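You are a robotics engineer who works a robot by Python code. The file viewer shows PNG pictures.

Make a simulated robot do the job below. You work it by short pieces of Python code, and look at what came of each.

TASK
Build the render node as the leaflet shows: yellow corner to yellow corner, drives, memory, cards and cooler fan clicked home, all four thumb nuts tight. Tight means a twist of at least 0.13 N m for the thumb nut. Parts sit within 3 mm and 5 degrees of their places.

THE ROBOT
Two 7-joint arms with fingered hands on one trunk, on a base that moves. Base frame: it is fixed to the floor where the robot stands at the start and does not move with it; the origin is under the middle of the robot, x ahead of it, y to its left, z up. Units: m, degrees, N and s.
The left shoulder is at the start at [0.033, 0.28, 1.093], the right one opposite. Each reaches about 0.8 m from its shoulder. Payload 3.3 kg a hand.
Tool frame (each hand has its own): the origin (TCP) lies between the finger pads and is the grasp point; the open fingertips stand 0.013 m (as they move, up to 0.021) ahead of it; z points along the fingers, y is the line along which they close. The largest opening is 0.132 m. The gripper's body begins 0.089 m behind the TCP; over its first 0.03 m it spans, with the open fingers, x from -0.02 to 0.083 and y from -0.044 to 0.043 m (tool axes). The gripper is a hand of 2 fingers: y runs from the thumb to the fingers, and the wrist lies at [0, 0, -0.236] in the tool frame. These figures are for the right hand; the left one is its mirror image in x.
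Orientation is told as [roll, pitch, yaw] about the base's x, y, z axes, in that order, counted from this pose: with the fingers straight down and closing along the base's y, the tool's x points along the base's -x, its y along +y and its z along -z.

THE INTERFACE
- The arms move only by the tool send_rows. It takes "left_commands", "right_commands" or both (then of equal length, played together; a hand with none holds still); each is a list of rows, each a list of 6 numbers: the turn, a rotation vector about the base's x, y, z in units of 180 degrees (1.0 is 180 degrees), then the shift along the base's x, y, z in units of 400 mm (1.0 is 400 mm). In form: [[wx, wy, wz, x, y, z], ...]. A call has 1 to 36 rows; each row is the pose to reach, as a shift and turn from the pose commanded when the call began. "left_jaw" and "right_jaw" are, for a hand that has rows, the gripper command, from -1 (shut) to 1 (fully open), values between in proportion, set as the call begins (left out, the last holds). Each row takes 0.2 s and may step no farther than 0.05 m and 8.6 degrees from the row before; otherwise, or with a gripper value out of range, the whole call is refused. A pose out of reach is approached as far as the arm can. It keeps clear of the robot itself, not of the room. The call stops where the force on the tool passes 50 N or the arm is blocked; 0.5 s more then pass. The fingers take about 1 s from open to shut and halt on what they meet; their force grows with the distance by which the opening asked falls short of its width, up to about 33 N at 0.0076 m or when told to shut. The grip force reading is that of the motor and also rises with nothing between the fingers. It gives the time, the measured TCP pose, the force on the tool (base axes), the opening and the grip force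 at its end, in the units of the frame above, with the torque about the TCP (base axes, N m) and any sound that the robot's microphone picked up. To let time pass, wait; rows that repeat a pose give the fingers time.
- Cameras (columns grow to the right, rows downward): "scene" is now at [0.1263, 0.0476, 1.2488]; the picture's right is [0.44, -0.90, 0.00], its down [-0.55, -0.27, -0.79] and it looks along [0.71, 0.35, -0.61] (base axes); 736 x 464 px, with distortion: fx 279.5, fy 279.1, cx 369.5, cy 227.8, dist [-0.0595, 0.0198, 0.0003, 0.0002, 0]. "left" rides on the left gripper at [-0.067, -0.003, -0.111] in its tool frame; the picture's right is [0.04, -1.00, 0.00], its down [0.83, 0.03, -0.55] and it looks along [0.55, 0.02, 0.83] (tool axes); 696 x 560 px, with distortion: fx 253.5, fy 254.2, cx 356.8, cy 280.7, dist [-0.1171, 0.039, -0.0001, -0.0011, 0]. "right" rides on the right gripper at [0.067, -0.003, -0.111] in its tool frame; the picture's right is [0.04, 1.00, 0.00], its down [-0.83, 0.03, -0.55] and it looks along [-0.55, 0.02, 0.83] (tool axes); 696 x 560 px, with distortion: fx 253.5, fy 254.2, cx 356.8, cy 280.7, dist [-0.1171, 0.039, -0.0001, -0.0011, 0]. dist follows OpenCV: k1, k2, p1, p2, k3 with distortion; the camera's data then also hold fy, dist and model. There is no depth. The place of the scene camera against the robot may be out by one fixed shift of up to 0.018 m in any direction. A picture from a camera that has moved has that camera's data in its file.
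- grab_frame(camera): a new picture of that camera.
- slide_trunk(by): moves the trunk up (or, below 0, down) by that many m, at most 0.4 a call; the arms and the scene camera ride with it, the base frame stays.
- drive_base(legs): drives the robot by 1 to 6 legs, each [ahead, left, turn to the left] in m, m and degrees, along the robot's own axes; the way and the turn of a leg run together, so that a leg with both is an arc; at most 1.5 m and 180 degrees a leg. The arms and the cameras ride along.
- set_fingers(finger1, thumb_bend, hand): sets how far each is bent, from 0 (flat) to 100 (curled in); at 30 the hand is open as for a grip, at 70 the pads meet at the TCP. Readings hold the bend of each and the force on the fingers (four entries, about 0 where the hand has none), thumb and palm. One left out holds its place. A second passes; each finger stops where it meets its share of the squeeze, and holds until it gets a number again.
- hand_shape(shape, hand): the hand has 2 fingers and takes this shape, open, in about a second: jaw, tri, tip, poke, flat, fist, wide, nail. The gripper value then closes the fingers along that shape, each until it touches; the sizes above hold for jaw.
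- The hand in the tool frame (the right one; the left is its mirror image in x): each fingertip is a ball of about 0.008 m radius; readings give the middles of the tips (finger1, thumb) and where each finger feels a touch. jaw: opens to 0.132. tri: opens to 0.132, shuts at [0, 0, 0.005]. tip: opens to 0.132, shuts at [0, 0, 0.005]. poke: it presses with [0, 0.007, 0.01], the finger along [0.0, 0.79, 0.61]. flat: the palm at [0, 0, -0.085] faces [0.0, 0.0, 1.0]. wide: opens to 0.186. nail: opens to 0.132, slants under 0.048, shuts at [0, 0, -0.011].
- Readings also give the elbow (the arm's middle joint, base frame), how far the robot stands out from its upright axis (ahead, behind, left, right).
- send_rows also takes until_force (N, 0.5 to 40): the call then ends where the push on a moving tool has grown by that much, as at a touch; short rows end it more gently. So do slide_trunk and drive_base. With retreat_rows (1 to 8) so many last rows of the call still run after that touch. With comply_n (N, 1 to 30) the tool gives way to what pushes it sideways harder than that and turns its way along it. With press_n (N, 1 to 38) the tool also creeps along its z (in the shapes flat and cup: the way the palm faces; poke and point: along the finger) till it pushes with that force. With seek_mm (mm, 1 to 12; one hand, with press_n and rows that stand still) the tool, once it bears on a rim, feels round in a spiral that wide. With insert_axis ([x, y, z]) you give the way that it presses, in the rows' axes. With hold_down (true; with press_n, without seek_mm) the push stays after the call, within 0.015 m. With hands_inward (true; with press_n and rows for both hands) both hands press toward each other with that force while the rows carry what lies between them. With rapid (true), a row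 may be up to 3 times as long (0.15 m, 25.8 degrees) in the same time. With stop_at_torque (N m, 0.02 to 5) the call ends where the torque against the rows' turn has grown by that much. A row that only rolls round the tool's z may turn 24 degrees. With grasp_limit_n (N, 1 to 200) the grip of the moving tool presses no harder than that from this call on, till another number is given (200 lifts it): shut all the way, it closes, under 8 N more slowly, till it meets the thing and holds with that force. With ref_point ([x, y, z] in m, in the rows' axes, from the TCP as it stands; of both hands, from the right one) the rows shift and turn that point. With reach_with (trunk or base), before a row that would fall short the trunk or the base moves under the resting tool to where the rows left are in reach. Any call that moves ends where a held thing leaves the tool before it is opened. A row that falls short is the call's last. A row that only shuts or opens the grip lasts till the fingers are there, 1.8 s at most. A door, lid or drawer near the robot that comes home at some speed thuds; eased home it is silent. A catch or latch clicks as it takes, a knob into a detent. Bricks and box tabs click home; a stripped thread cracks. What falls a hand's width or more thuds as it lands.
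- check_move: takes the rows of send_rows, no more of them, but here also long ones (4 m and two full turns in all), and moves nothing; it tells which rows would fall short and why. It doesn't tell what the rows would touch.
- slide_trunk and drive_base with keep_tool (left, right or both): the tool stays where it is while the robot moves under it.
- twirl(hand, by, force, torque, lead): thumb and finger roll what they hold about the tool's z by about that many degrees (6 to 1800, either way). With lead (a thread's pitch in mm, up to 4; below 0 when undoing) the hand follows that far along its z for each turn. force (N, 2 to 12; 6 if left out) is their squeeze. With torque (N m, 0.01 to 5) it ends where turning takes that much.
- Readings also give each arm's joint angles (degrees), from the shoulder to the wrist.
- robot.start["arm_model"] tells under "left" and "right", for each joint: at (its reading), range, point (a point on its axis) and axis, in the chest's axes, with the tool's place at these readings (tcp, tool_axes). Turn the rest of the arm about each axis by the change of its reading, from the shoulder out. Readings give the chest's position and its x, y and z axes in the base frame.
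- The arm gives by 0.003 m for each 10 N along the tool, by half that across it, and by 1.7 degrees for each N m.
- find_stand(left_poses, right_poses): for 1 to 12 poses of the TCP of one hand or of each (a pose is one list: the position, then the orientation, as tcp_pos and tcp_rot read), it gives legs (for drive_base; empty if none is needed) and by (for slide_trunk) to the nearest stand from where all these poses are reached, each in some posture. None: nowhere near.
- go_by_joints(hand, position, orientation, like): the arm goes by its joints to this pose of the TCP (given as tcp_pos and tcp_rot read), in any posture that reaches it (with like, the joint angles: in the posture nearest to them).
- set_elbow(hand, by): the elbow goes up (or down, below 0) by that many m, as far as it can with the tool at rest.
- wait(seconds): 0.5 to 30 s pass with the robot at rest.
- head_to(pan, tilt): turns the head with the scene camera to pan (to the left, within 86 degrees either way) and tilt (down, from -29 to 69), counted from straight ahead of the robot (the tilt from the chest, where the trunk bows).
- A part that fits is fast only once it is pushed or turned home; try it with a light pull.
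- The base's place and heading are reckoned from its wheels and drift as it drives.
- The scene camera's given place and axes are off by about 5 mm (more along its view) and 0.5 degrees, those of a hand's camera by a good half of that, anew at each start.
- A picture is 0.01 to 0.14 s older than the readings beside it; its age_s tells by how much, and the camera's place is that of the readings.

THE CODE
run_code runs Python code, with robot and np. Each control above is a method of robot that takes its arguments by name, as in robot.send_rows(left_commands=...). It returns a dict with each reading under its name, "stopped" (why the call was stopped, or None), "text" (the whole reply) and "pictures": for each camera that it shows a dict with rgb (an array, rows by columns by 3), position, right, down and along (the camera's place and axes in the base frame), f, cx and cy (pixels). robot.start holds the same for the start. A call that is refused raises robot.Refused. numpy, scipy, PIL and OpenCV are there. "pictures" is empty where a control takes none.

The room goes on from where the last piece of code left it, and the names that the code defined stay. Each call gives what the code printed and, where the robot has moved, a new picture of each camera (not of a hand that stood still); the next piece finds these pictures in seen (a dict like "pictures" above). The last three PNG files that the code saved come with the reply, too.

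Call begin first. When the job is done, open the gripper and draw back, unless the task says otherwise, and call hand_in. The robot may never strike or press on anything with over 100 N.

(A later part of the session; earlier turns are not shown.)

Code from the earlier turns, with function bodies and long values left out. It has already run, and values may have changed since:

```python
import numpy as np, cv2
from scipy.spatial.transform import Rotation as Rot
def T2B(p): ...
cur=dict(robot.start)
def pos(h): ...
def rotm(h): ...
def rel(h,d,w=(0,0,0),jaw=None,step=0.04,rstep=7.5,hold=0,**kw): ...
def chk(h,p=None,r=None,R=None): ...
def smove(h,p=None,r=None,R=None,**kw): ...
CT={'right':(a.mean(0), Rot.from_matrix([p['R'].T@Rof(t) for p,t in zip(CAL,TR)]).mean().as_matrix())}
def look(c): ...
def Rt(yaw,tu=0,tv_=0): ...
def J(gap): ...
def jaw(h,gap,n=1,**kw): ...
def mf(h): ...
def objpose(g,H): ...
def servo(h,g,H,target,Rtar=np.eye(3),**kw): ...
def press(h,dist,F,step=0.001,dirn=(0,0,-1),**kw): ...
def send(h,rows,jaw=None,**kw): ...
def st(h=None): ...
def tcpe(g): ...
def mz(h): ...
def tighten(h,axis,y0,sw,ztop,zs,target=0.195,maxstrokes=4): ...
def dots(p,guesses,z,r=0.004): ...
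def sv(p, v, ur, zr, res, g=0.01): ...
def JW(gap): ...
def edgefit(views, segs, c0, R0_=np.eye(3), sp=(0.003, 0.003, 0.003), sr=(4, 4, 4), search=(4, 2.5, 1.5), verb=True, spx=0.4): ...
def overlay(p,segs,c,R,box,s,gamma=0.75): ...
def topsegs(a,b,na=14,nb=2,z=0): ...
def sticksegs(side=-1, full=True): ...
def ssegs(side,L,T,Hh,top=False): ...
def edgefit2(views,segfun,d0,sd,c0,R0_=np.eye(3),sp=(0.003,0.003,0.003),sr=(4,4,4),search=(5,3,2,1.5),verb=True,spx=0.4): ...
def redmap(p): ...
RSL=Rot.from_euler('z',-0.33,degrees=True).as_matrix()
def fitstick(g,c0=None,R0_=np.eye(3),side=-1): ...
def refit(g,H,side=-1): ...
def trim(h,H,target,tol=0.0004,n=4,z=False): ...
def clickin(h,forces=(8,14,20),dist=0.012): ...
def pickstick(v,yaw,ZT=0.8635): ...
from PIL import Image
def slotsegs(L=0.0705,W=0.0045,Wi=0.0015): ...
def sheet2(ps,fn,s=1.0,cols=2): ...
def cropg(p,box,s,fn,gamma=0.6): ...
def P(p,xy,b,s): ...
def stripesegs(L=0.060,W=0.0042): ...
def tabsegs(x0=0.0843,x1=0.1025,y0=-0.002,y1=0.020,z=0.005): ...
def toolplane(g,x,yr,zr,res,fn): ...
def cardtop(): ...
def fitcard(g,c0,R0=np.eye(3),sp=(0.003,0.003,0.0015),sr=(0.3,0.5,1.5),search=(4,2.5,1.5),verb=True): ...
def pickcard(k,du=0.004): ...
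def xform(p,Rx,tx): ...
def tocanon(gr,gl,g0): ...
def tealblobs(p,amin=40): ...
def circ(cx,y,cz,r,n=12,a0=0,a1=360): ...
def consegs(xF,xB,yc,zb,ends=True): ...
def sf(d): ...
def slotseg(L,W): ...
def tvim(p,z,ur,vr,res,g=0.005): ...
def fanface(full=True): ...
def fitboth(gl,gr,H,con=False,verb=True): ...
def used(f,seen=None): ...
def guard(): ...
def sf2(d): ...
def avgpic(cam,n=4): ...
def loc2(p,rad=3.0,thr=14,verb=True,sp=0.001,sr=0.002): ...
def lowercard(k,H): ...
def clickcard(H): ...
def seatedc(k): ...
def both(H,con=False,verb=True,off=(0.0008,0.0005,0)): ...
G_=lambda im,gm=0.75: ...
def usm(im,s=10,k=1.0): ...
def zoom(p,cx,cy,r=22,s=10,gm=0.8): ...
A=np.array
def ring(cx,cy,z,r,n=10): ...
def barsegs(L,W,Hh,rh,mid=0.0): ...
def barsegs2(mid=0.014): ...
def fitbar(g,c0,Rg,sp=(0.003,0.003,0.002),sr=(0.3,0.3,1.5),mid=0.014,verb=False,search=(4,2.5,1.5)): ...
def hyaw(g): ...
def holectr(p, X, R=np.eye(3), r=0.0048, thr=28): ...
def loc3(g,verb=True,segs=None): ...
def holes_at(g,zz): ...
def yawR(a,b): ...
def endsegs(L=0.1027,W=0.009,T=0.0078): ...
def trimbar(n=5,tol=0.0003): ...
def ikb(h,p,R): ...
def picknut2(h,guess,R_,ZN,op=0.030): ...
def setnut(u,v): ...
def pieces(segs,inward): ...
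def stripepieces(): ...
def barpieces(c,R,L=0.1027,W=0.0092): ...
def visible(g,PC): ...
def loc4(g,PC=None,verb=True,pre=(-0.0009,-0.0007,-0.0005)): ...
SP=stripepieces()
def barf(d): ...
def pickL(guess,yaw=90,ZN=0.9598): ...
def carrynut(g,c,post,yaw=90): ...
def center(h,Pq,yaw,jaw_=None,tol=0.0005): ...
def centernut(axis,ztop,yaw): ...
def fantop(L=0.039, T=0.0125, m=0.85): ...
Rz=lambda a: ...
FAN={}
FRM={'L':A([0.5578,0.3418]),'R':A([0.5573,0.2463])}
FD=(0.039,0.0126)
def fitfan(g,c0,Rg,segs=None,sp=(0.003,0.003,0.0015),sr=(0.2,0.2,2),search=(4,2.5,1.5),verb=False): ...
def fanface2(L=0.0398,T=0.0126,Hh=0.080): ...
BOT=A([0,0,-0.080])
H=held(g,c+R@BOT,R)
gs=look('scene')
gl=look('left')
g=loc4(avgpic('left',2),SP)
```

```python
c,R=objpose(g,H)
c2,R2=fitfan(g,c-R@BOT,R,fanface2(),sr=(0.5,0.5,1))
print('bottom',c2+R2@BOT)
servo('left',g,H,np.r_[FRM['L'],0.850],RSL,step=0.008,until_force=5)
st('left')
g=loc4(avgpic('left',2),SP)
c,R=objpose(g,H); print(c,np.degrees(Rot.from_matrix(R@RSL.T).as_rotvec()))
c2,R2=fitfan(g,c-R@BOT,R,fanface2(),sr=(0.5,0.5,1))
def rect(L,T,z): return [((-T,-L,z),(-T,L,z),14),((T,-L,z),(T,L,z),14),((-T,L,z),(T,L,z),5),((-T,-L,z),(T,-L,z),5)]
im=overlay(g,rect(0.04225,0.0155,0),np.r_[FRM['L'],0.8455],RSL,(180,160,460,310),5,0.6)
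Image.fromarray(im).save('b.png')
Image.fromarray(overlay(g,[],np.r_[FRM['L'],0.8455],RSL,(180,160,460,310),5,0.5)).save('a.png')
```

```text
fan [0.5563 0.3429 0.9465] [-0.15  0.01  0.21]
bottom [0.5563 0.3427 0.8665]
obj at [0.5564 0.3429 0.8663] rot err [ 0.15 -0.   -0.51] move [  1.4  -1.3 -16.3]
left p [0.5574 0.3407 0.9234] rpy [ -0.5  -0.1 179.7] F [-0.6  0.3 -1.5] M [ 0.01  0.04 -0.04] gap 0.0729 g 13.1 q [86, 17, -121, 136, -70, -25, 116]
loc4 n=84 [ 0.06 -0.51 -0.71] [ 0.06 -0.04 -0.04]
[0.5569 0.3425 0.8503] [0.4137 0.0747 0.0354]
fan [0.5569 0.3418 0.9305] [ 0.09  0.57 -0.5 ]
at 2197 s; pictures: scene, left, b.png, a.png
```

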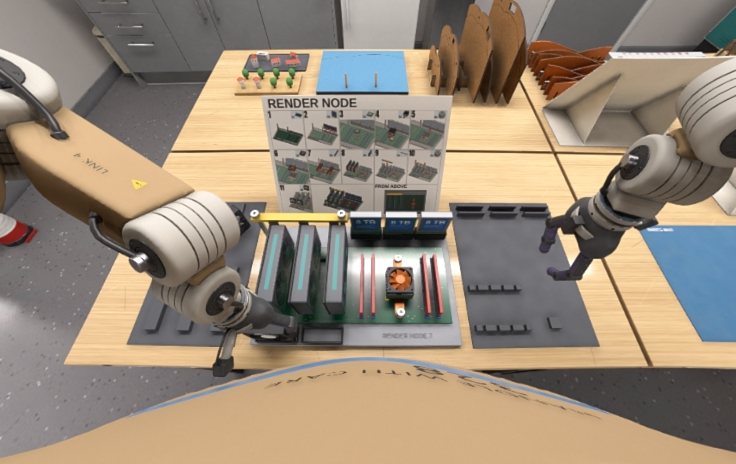

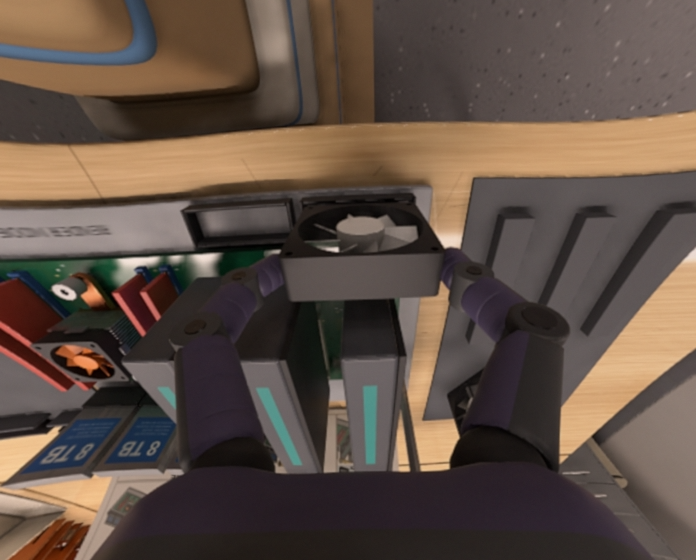

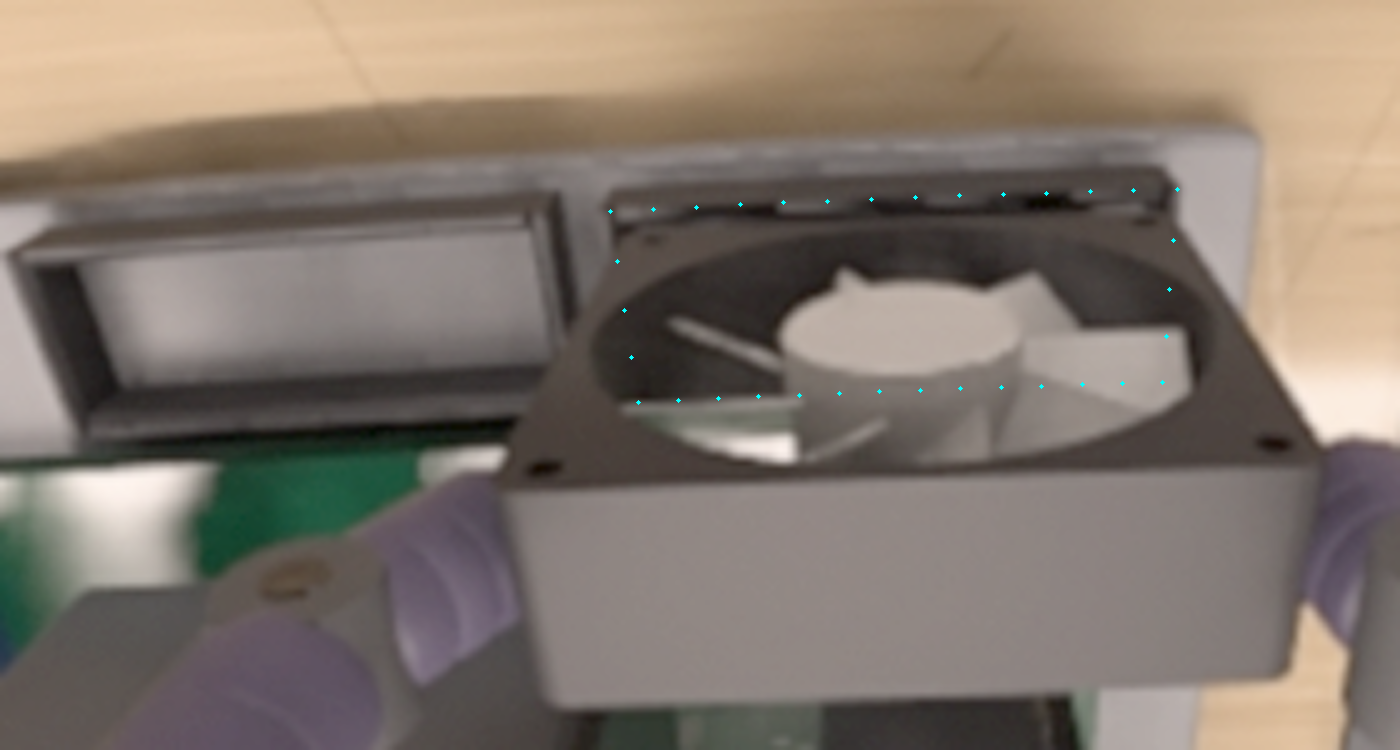

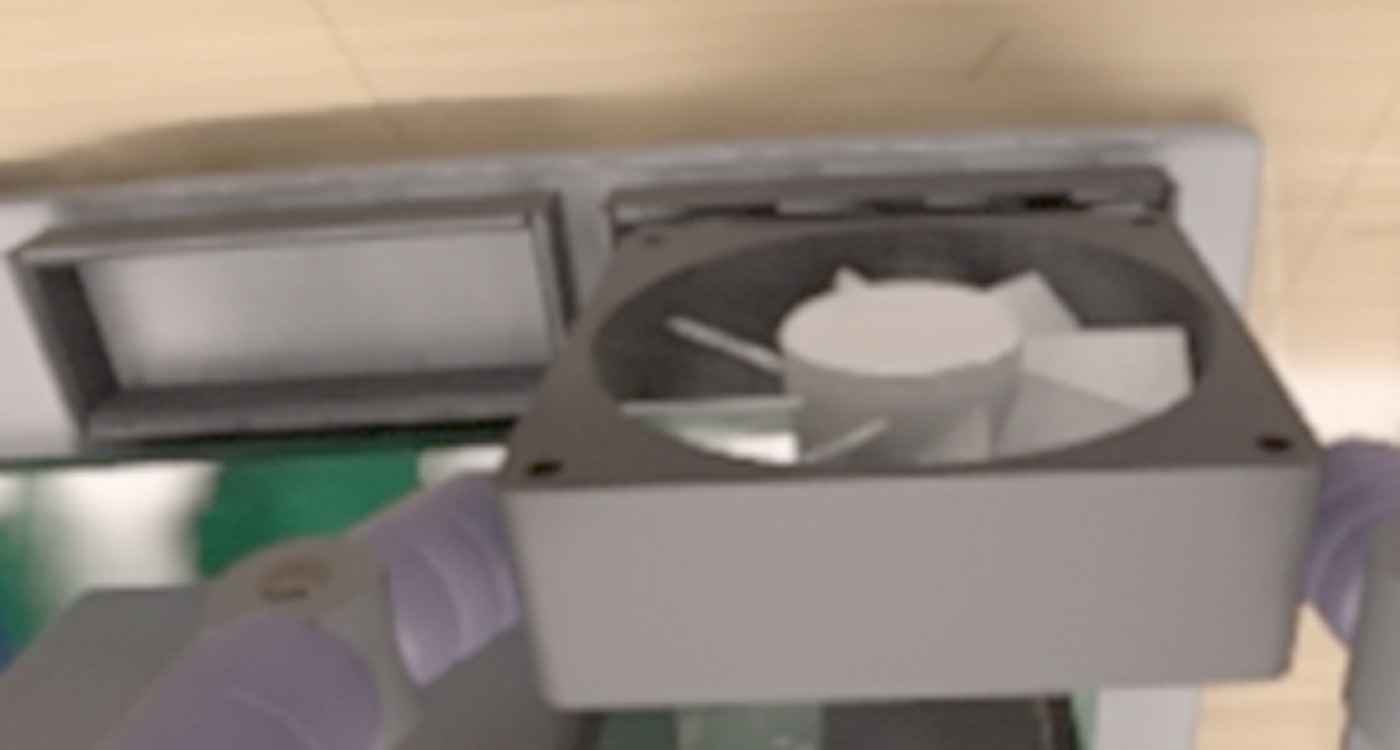

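```python
rel('left',(0.0008,-0.001,-0.002),step=0.003,hold=1)
st('left')
press('left',0.018,4,step=0.0015)
st('left'); print(mf('left'))
g=loc4(avgpic('left',2),SP)
c,R=objpose(g,H); print(c,np.degrees(Rot.from_matrix(R@RSL.T).as_rotvec()))
c2,R2=fitfan(g,c-R@BOT,R,fantop(*FD),sr=(0.2,0.2,1))
Image.fromarray(overlay(g,[],np.r_[FRM['L'],0.8455],RSL,(180,160,460,310),5,0.5)).save('a.png')
```

```text
left p [0.557  0.3405 0.9217] rpy [ -0.5  -0.1 179.7] F [-1.2  0.3 -0.7] M [-0.01  0.01  0.05] gap 0.0729 g 13.3 q [86, 17, -121, 136, -70, -26, 115]
STOPPED stopped in row 12 (left hand): the force on the tool changed by as much as was asked; the commanded pose now l
left p [0.5582 0.3413 0.9065] rpy [ -0.5  -0.1 179.7] F [-0.5 -0.3 -1. ] M [-0.01  0.01 -0.02] gap 0.073 g 13.8 q [83, 17, -122, 133, -69, -28, 112]
[-0.0359 -0.2722 -0.73  ]
loc4 n=61 [ 0.2  -0.61 -0.12] [ 0.04  0.02 -0.02]
[0.557  0.3421 0.8328] [0.3814 0.0958 0.0604]
fan [0.5573 0.3416 0.9125] [ 0.38 -0.55 -0.13]
at 2201 s; pictures: scene, left, a.png
```

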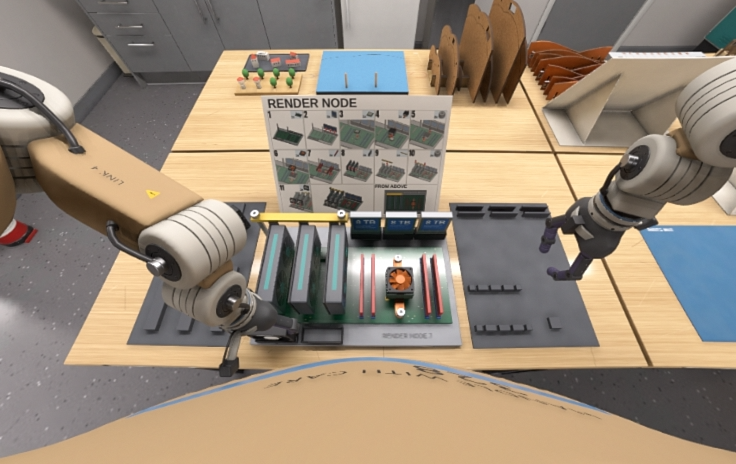

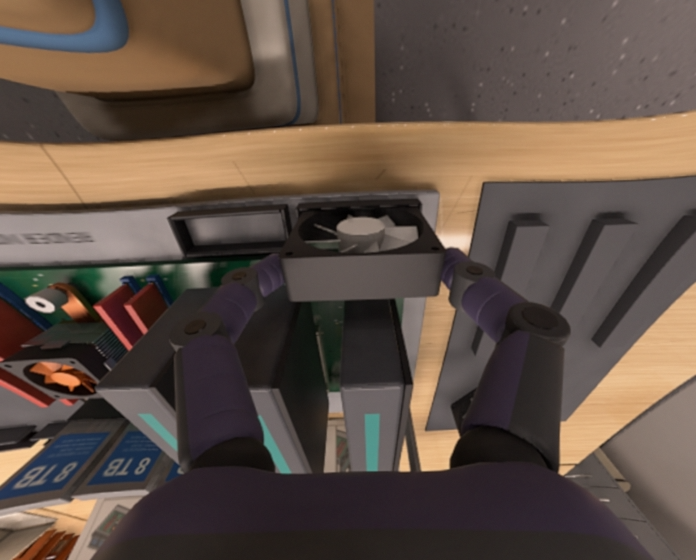

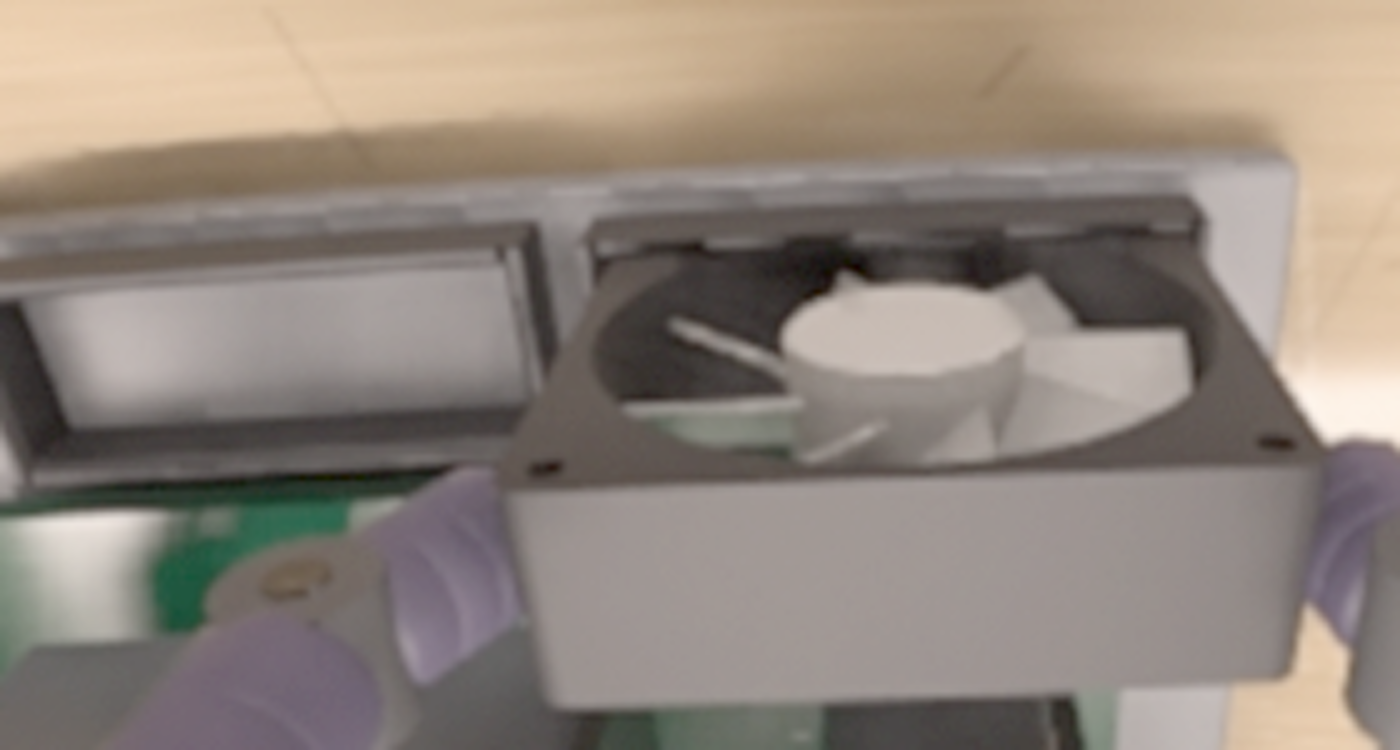

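```python
press('left',0.005,8,step=0.0007)
st('left'); print(mf('left'))
g=loc4(avgpic('left',2),SP)
c,R=objpose(g,H)
c2,R2=fitfan(g,c-R@BOT,R,fantop(*FD),sr=(0.2,0.2,1))
jaw('left',0.095,n=3)
st('left')
rel('left',(0,0,0.035),step=0.01)
st('left')
g=loc4(avgpic('left',2),SP)
cB,RB=fitfan(g,c2,R2,fantop(*FD),sr=(0.2,0.2,1))
Image.fromarray(overlay(g,fantop(*FD),cB,RB,(180,140,480,310),4,0.5)).save('a.png')
```

```text
STOPPED stopped in row 8 (left hand): the force on the tool changed by as much as was asked; the commanded pose now li
left p [0.5575 0.3411 0.9056] rpy [ -0.5  -0.1 179.7] F [-0.5  1.4  2. ] M [-0.02 -0.02 -0.02] gap 0.0725 g 10.8 q [83, 17, -122, 133, -69, -28, 112]
[-0.0359 -0.2722 -0.73  ]
loc4 n=58 [ 0.37 -0.71 -0.28] [ 0.03  0.   -0.03]
fan [0.5588 0.3422 0.9104] [ 0.3  -2.   -0.07]
left p [0.5583 0.3424 0.9042] rpy [ -0.5  -0.1 179.7] F [ 0.6 -0.8  0.1] M [0.02 0.03 0.03] gap 0.0937 g 0.1 q [83, 17, -122, 133, -69, -28, 112]
left p [0.558  0.3396 0.9407] rpy [ -0.5   0.  179.7] F [ 0.4 -0.6  0.2] M [ 0.01 -0.01 -0.02] gap 0.0937 g 0.0 q [89, 17, -119, 139, -71, -23, 119]
loc4 n=76 [ 0.41 -0.52 -0.26] [ 0.02 -0.04  0.  ]
fan [0.5579 0.3417 0.9114] [ 0.27 -2.   -0.23]
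at 2206 s; pictures: scene, left, a.png
```

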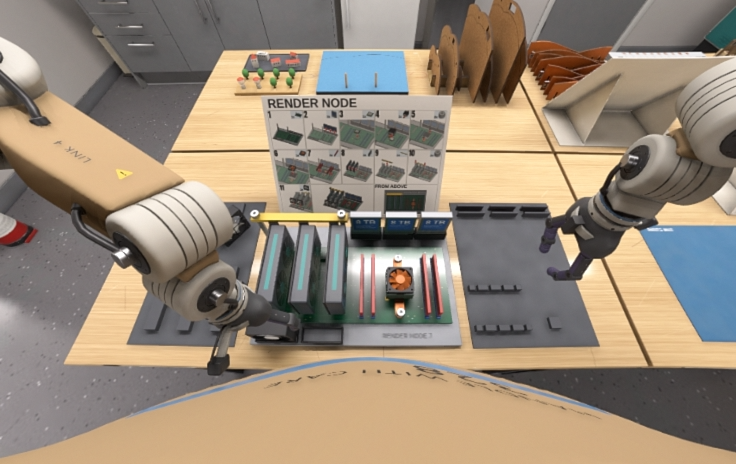

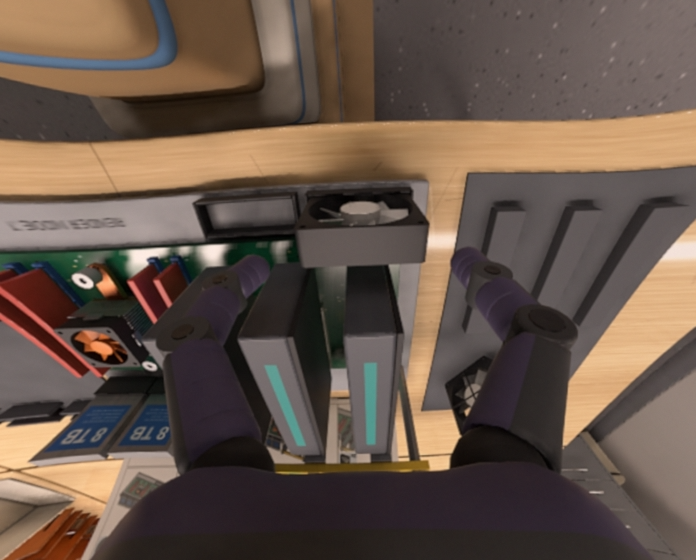

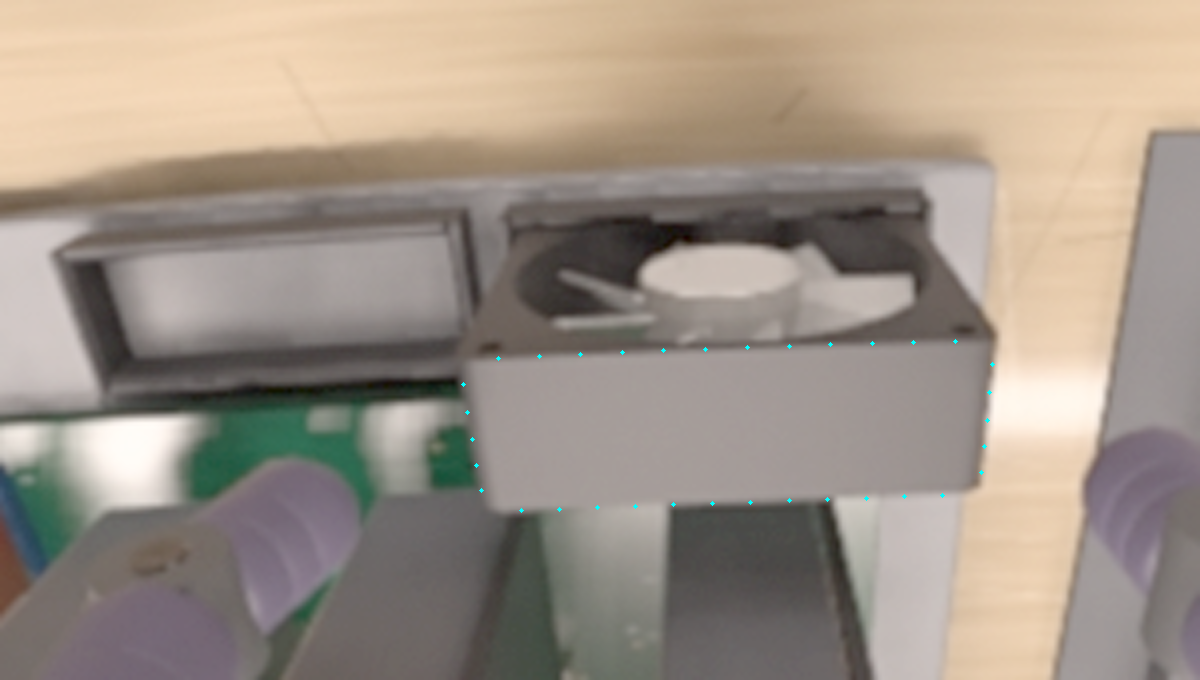

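```python
cB,RB=fitfan(g,np.r_[FRM['L'],0.9125],RSL,fantop(*FD),sr=(0.05,0.05,1))
smove('left',(0.556,0.342,0.952),R=Rt(180),step=0.02)
smove('left',(0.575,0.50,0.95),R=Rt(175),step=0.03,jaw=J(0.05))
smove('left',(0.70,0.53,0.97),R=Rt(150),step=0.03)
cA,RA=FAN['A']
smove('left',(cA[0],cA[1],0.965),R=Rt(144),step=0.03,hold=1)
st('left')
for y in (144,-36):
    print(y,chk('left',(cA[0],cA[1],0.905),None,Rt(y))[:250])
g=avgpic('left',2)
print(FD)
c2,R2=fitfan(g,cA,RA,fantop(*FD),sr=(0.05,0.05,1.5))
Image.fromarray(overlay(g,fantop(*FD),c2,R2,(200,120,520,360),4,0.5)).save('a.png')
```

```text
fan [0.5576 0.3416 0.9121] [-0.   -0.01 -0.27]
left p [0.8107 0.4941 0.9643] rpy [  0.2   0.2 143.8] F [ 0.1  0.1 -1.1] M [-0.    0.02  0.  ] gap 0.0496 g 0.0 q [96, 35, -119, 76, -66, 10, 6]
144 every row is in reach
left fingertips at the last pose, as now bent (base frame): [[0.608, 0.691, 0.899], [0.628, 0.754, 0.9]]
-36 every row is in reach
left fingertips at the last pose, as now bent (base frame): [[0.628, 0.754, 0.899], [0.608, 0.691, 0.9]]
(0.039, 0.0126)
fan [0.8112 0.4958 0.9051] [   0.01    0.03 -125.89]
at 2212 s; pictures: scene, left, a.png
```

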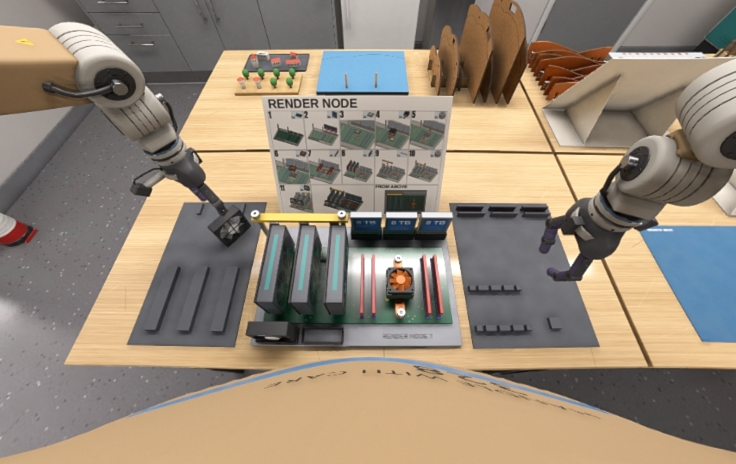

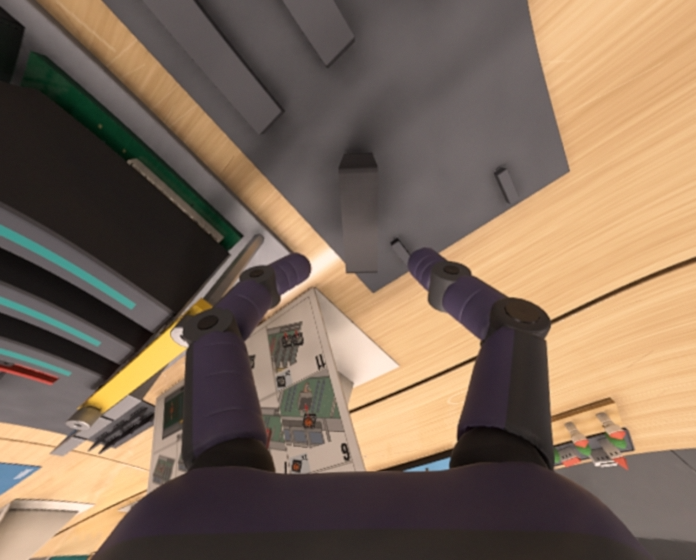

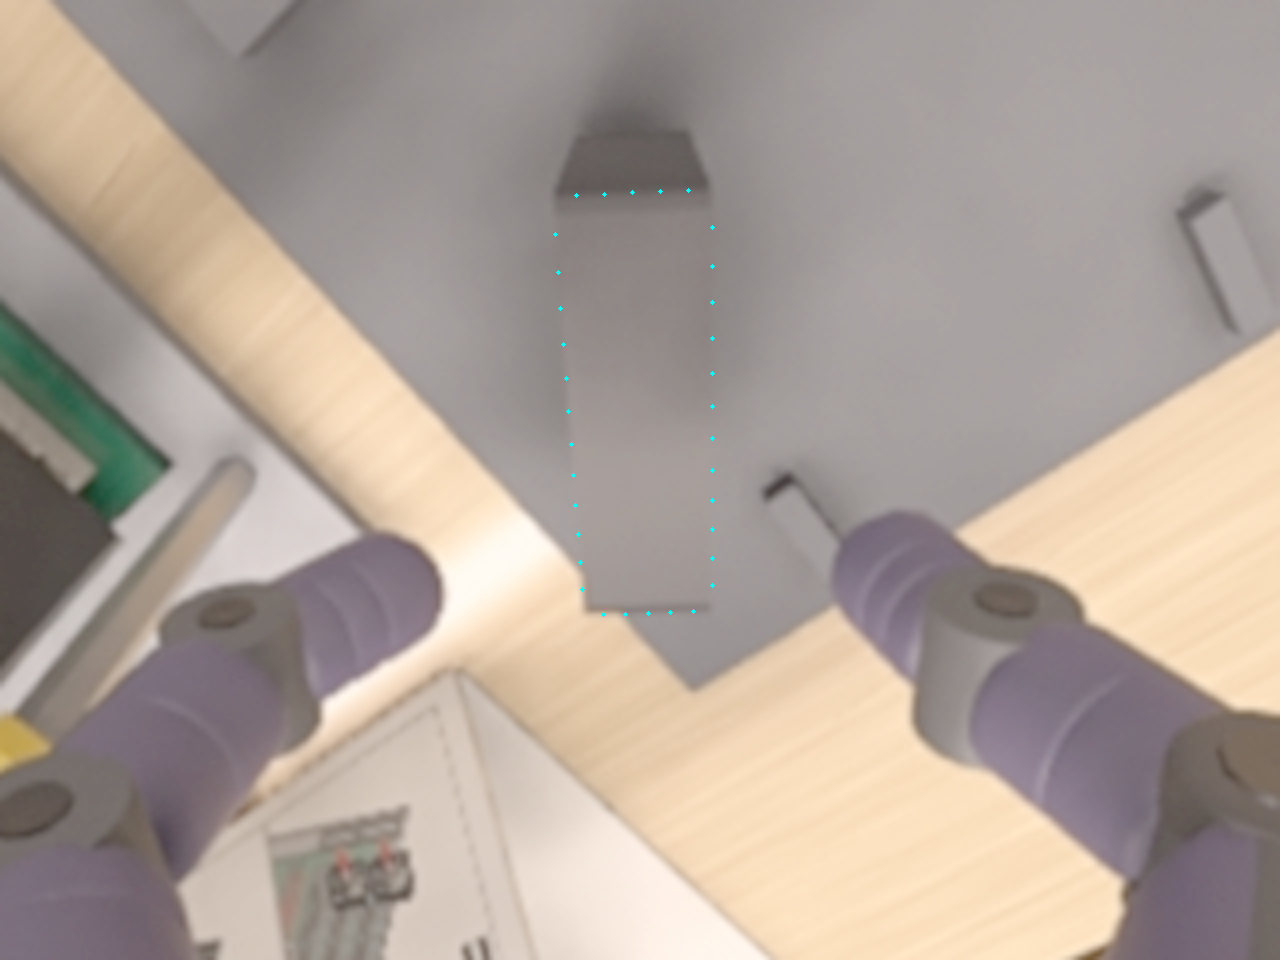

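```python
FAN['A']=(c2,R2)
jaw('left',0.023,n=4)
st('left'); print({k:v for k,v in cur.items() if k.startswith('left') and ('tip' in k or 'touch' in k or 'bend' in k)})
g=avgpic('left',2)
Image.fromarray(overlay(g,[],c2,R2,(150,220,570,500),3,0.55)).save('a.png')
print(CT['left'])
for p,y in [((0.70,0.53,0.99),60),((0.62,0.50,0.99),0),((0.56,0.46,1.0),-90),((0.557,0.249,1.0),-90),((0.557,0.249,0.91),-90),((0.557,0.249,0.91),90)]:
    print(p,y,chk('left',p,None,Rt(y))[:230].split('\n')[0])
```

```text
left p [0.8108 0.4941 0.9642] rpy [  0.2   0.2 143.9] F [ 0.2 -0.5 -0.5] M [-0.03 -0.04 -0.02] gap 0.0226 g 0.1 q [96, 35, -119, 76, -65, 10, 6]
{'left_bend': [63.0, 63.0], 'left_fingertips': [[-0.0006, 0.0191, 0.0047], [0.0, -0.0197, 0.0051]], 'left_touch': [[0.0, 0.0383, 0.0051], [-0.0005, -0.0404, 0.0054]]}
(array([-0.0663, -0.0013, -0.1104]), array([[ 0.0363,  0.833 ,  0.552 ],
       [-0.9993,  0.0305,  0.0196],
       [-0.0006, -0.5524,  0.8336]]))
(0.7, 0.53, 0.99) 60 every row is in reach
(0.62, 0.5, 0.99) 0 every row is in reach
(0.56, 0.46, 1.0) -90 left hand would fall short: row 16, 17 (row 16: joint 4 at its end (1 is at the shoulder); short by 0.015 m and 7.0 degrees; the last pose is in reach with the trunk moved by 0.05 m; with reach_with the robot looks for a place fro
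(0.557, 0.249, 1.0) -90 left hand would fall short: row 14, 15, 16, 17 (row 14: joint 5, 7 at its end (1 is at the shoulder); short by 0.017 m and 6.0 degrees; another posture of the arm reaches the last pose; with reach_with the robot looks for a place 
(0.557, 0.249, 0.91) -90 left hand would fall short: row 15, 16, 17 (row 15: joint 5, 7 at its end (1 is at the shoulder); short by 0.021 m and 7.0 degrees; another posture of the arm reaches the last pose; with reach_with the robot looks for a place from
(0.557, 0.249, 0.91) 90 every row is in reach
at 2213 s; pictures: scene, left, a.png
```

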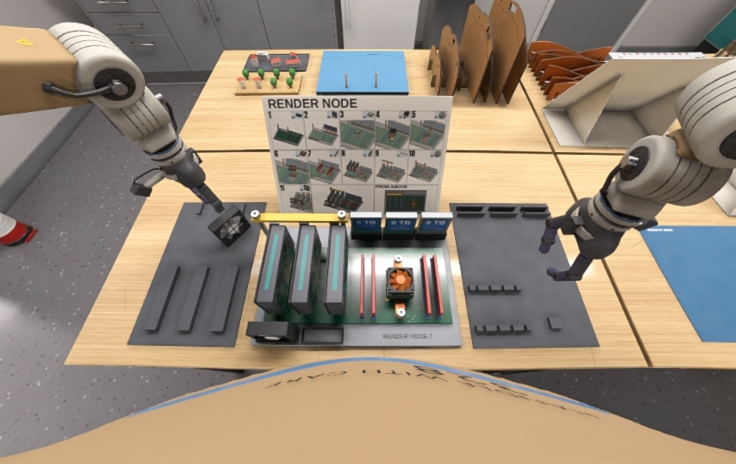

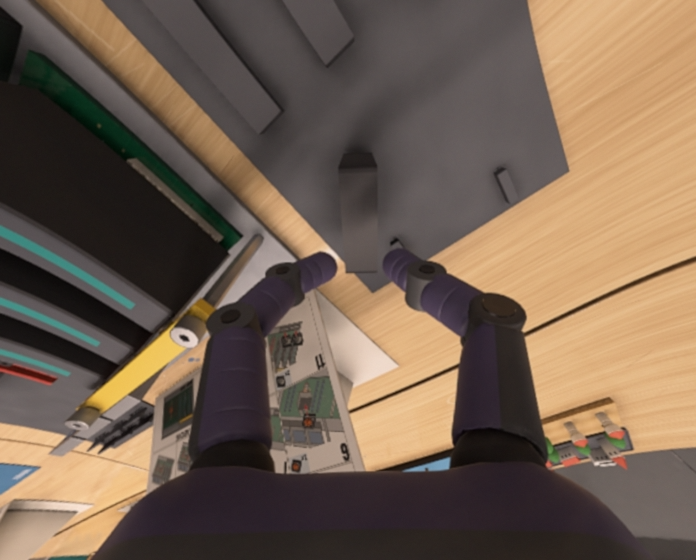

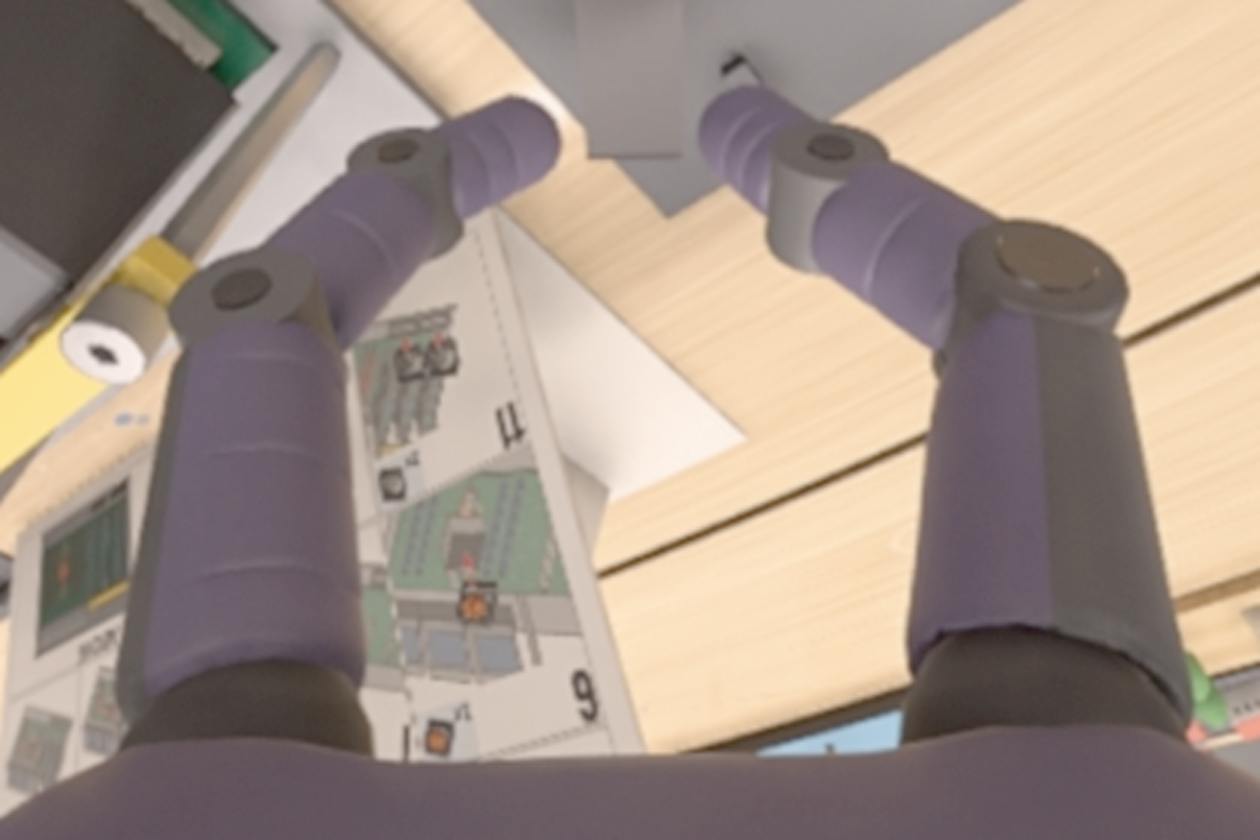

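```python
t_,Rc_=CT['left']
def toolray(px):
    xy=cv2.undistortPoints(A([[px]],float),A([[253.5,0,356.8],[0,254.2,280.7],[0,0,1]]),A([-0.1171,0.039,-0.0001,-0.0011,0]))[0,0]
    return Rc_@np.r_[xy,1]
for nm,px in [('f dist',(282.3,269.3)),('f mid',(229.3,316)),('f mid outer',(206.5,321)),('f dist outer',(265.7,274)),('t dist',(426.7,268.7)),('t mid',(499,305.3)),('t mid outer',(526,317))]:
    d=toolray(px)
    print(nm,[((t_+d*((x-t_[0])/d[0]))*1000).round(1).tolist() for x in (-0.008,-0.010,-0.012)])
def chkpath(h,wps):
    p0=pos(h); rows=[]; R_0=rotm(h)
    prevp,prevy=p0,wps[0][1]
    for p,y in wps[1:]:
        w=Rot.from_matrix(Rt(y)@R_0.T).as_rotvec()
        tot=np.radians(y-wps[0][1])
        rows.append([float(x) for x in list(T2B(A([0,0,tot]))/np.pi)+list(T2B(A(p)-p0)/0.4)])
    return robot.check_move(**{h+'_commands':rows})['text']
print(chkpath('left',[(None,144),((0.81,0.495,0.95),144),((0.72,0.53,0.95),90),((0.62,0.52,0.95),10),((0.58,0.50,0.95),-50),((0.56,0.46,0.95),-90),((0.555,0.40,1.0),-90),((0.555,0.249,1.0),-90),((0.557,0.249,0.91),-90)]))
print(chkpath('left',[(None,144),((0.81,0.495,0.965),60),((0.81,0.495,0.965),-36),((0.81,0.495,0.91),-36),((0.81,0.495,0.95),-36),((0.72,0.53,0.95),10),((0.62,0.52,0.95),60),((0.58,0.50,0.97),90),((0.555,0.40,1.0),90),((0.555,0.249,1.0),90),((0.557,0.249,0.91),90)]))
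print(robot.start['arm_model']['left']['joints'][6] if 'joints' in robot.start['arm_model']['left'] else robot.start['arm_model']['left'])
```

```text
f dist [[-8.0, 35.2, -10.9], [-10.0, 33.9, -14.3], [-12.0, 32.7, -17.8]]
f mid [[-8.0, 47.1, -42.9], [-10.0, 45.5, -45.2], [-12.0, 43.8, -47.6]]
f mid outer [[-8.0, 54.8, -45.5], [-10.0, 52.9, -47.7], [-12.0, 51.0, -49.9]]
f dist outer [[-8.0, 42.0, -14.6], [-10.0, 40.5, -17.9], [-12.0, 39.0, -21.2]]
t dist [[-8.0, -30.3, -14.4], [-10.0, -29.3, -17.7], [-12.0, -28.3, -21.0]]
t mid [[-8.0, -51.0, -41.4], [-10.0, -49.3, -43.7], [-12.0, -47.6, -46.1]]
t mid outer [[-8.0, -57.7, -48.2], [-10.0, -55.7, -50.3], [-12.0, -53.8, -52.5]]
left hand would fall short: row 5, 6, 7 (row 5: joint 4, 5, 7 at its end (1 is at the shoulder); short by 0.018 m and 16.0 degrees; another posture of the arm reaches the last pose; with reach_with the robot looks for a place from which the rows are in reach)
left fingertips at the last pose, as now bent (base frame): [[0.47, 0.416, 0.905], [0.433, 0.404, 0.905]]
left hand would fall short: row 8, 9 (row 8: joint 3, 4 at its end (1 is at the shoulder); short by 0.08 m and 0.0 degrees; another posture of the arm reaches the last pose; with reach_with the robot looks for a place from which the rows are in reach)
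left fingertips at the last pose, as now bent (base frame): [[0.434, 0.404, 0.905], [0.471, 0.416, 0.905]]
{'at': [-5.53, 146.59, 53.33, 132.92, -55.53, 56.59, -84.56], 'range': [[-66.0, 170.0], [-23.0, 147.0], [-147.0, 147.0], [2.0, 144.0], [-84.0, 84.0], [-115.0, 115.0], [-172.0, 172.0]], 'point': [[0.0171, 0.2125, 0.0011], [0.0171, 0.2786, 0.0012], [0.0239, 0.3266, 0.0739], [0.0579, 0.4196, 0.2543], [0.1535, 0.2468, 0.2222], [0.2148, 0.2413, 0.1873], [0.2185, 0.2414, 0.1325]], 'axis': [[0.0001, -1.0, -0.0015], [0.9956, 0.0002, -0.0939], [-0.0783, -0.5494, -0.8319], [0.7676, 0.4992, -0.4019], [-0.4905, 0.0539, -0.8698], [0.0943, 0.9955, 0.0085], [-0.0676, -0.0021, 0.9977]], 'slides': [False, False, False, False, False, False, False], 'tcp': [0.2307, 0.2418, -0.0485], 'tool_axes': [[-0.9977, -0.0001, -0.0676], [-0.0002, 1.0, 0.0021], [0.0676, 0.0021, -0.9977]]}
at 2213 s; pictures: scene
```

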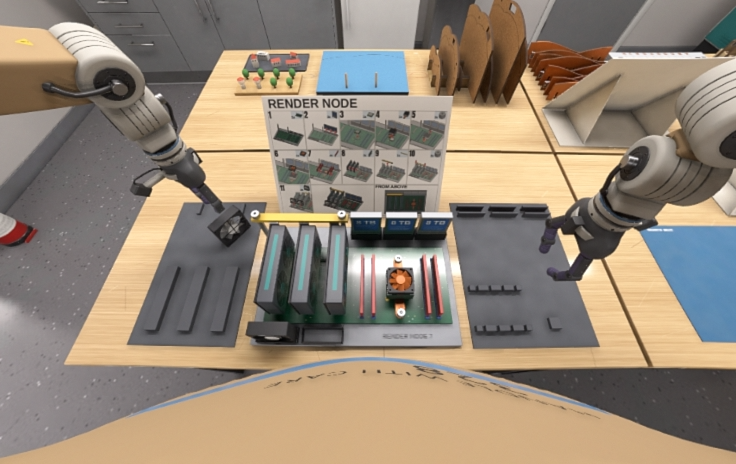

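```python
WP=[(None,144),((0.81,0.495,0.96),144),((0.72,0.52,1.0),100),((0.68,0.48,1.045),50),((0.66,0.36,1.045),-20),((0.62,0.26,1.045),-70),((0.58,0.245,1.045),-90),((0.555,0.247,1.04),-90),((0.555,0.247,1.0),-90),((0.557,0.249,0.96),-90),((0.557,0.249,0.91),-90)]
print(chkpath('left',WP).split('\n')[0])
print({k:v for k,v in cur.items() if 'chest' in k or 'trunk' in k})
```

```text
every row is in reach
{'trunk travel left (down, up)': [-0.616, 0.145], 'chest position': [0.3038, 0.2561, 1.3346], 'chest axes': [[0.9509, 0.3093, -0.0075], [-0.3093, 0.951, 0.0002], [0.0072, 0.0021, 1.0]]}
at 2213 s; pictures: scene
```

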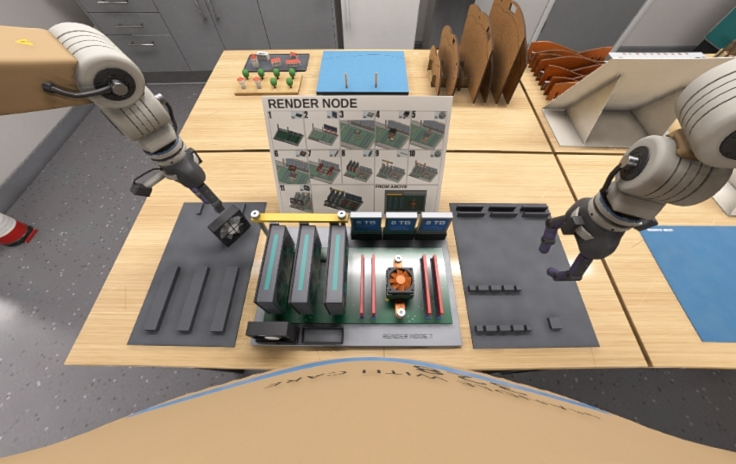

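```python
jaw('left',0.045,n=2)
cA,RA=FAN['A']; ya=np.degrees(np.arctan2(RA[1,0],RA[0,0]))+270
tgt=cA+0.0027*RA[:,1]+A([0,0,0.02])
smove('left',tgt,R=Rt(ya),step=0.012,hold=1)
g=avgpic('left',2); c2,R2=fitfan(g,cA,RA,fantop(*FD),sr=(0.05,0.05,1.5))
d=c2+0.0027*R2[:,1]+A([0,0,-0.002])-tcpe(g); print(d*1000, R2.T@d*1000)
rel('left',d,step=0.008,hold=1,until_force=4)
st('left')
g=avgpic('left',2); c2,R2=fitfan(g,c2,R2,fantop(*FD),sr=(0.05,0.05,1.5))
print('tcp in fan frame',R2.T@(tcpe(g)-c2)*1000)
Image.fromarray(overlay(g,fantop(*FD),c2,R2,(200,120,520,400),4,0.5)).save('a.png')
```

```text
fan [0.8103 0.4954 0.9041] [   0.01    0.03 -125.97]
[ -1.0325  -0.9584 -22.2261] [  1.3888  -0.2647 -22.2258]
left p [0.8127 0.494  0.9017] rpy [ -0.1  -0.2 143.9] F [ 0.1 -0.  -0.2] M [-0.    0.05 -0.01] gap 0.0442 g 0.0 q [87, 31, -120, 68, -59, 9, 4]
fan [0.8103 0.4954 0.9038] [   0.      0.04 -125.93]
tcp in fan frame [ 0.0387  2.0426 -1.6204]
at 2216 s; pictures: scene, left, a.png
```

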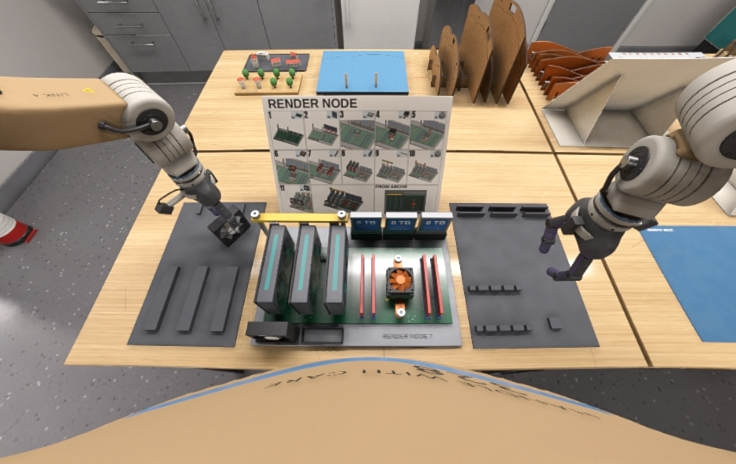

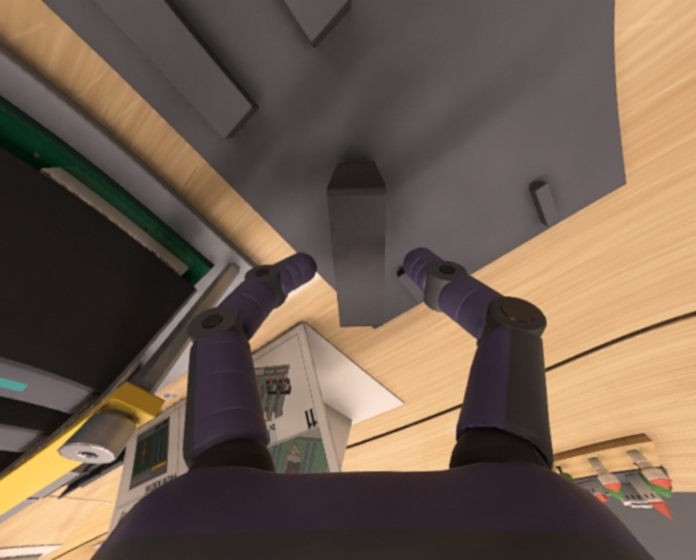

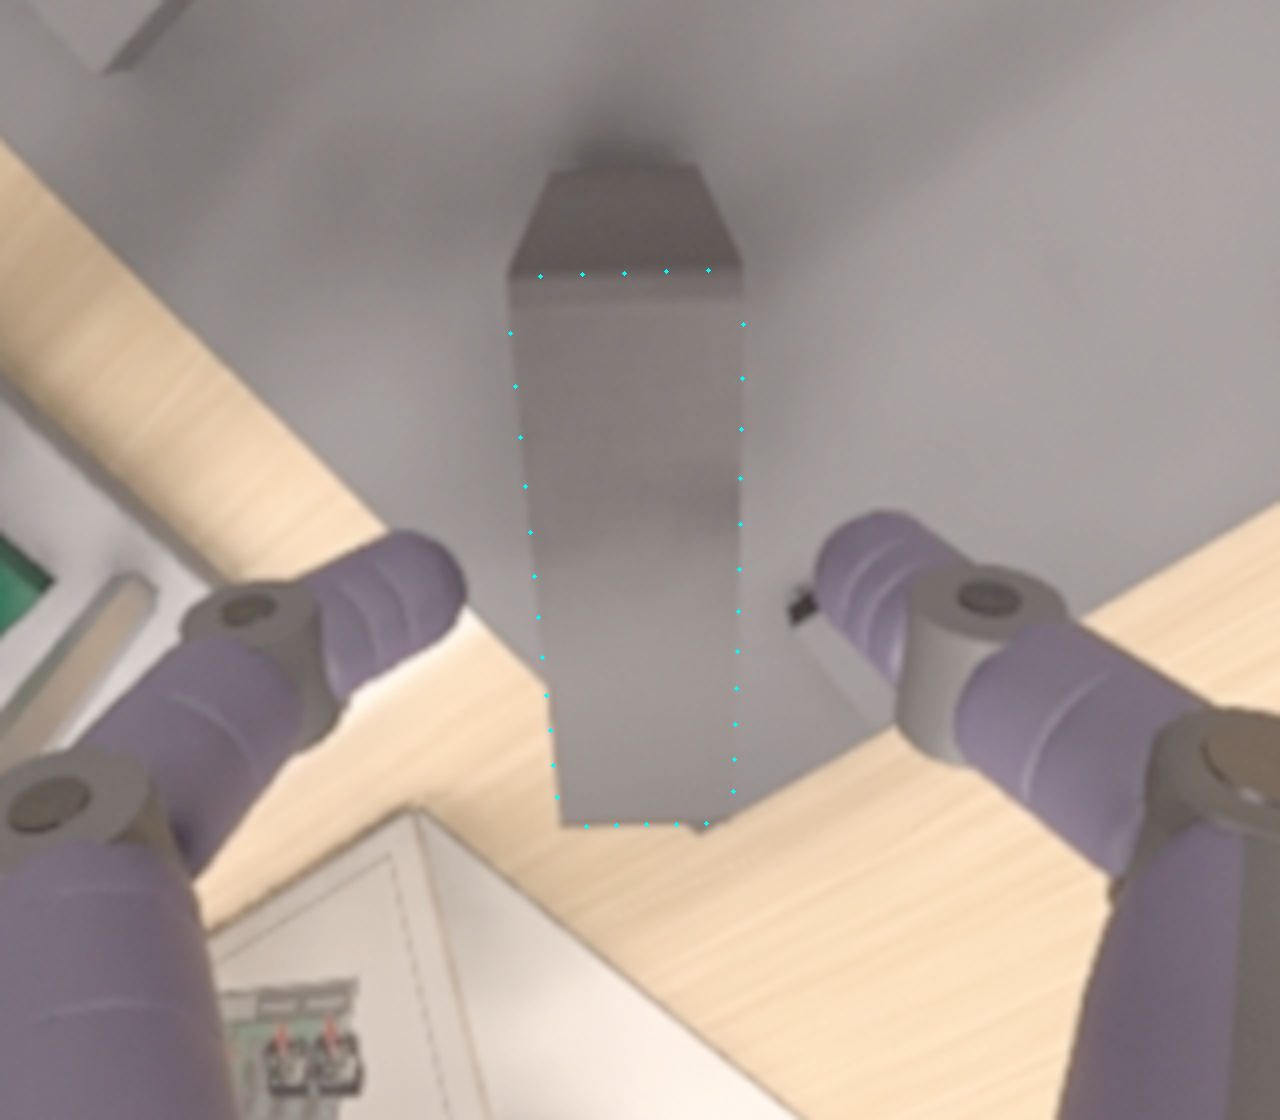

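```python
send('left',[[0]*6]*3,jaw=J(0.030))
send('left',[[0]*6]*6,jaw=J(0.016),grasp_limit_n=6)
st('left'); print({k:v for k,v in cur.items() if k.startswith('left') and ('tip' in k or 'touch' in k or 'force' in k)})
g=avgpic('left',2); c3,R3=fitfan(g,c2,R2,fantop(*FD),sr=(0.3,0.3,1.5))
print('tcp in fan frame',R3.T@(tcpe(g)-c3)*1000)
Image.fromarray(overlay(g,fantop(*FD),c3,R3,(200,120,520,400),4,0.5)).save('a.png')
```

```text
left p [0.8127 0.4939 0.9017] rpy [ -0.1  -0.1 143.9] F [-0.3 -0.4 -0.3] M [-0.02  0.02  0.01] gap 0.0219 g 5.5 q [87, 31, -120, 68, -59, 9, 4]
{'left_contact_force': [-0.2, -0.5, -0.3], 'left_grasp_force': 5.5, 'left_finger forces': [4.8, 0.0, 0.0, 0.1, 5.0, 0.0], 'left_fingertips': [[-0.0005, 0.0187, 0.0051], [0.0003, -0.019, 0.0043]], 'left_mean force': [0.18, -0.01, 0.07], 'left_touch': [[-0.0001, 0.0128, 0.0044], [-0.0004, -0.0116, 0.0042]]}
fan [0.8103 0.4954 0.9039] [  -0.06    0.14 -126.05]
tcp in fan frame [ 0.1386  2.1647 -1.5992]
at 2220 s; pictures: scene, left, a.png
```

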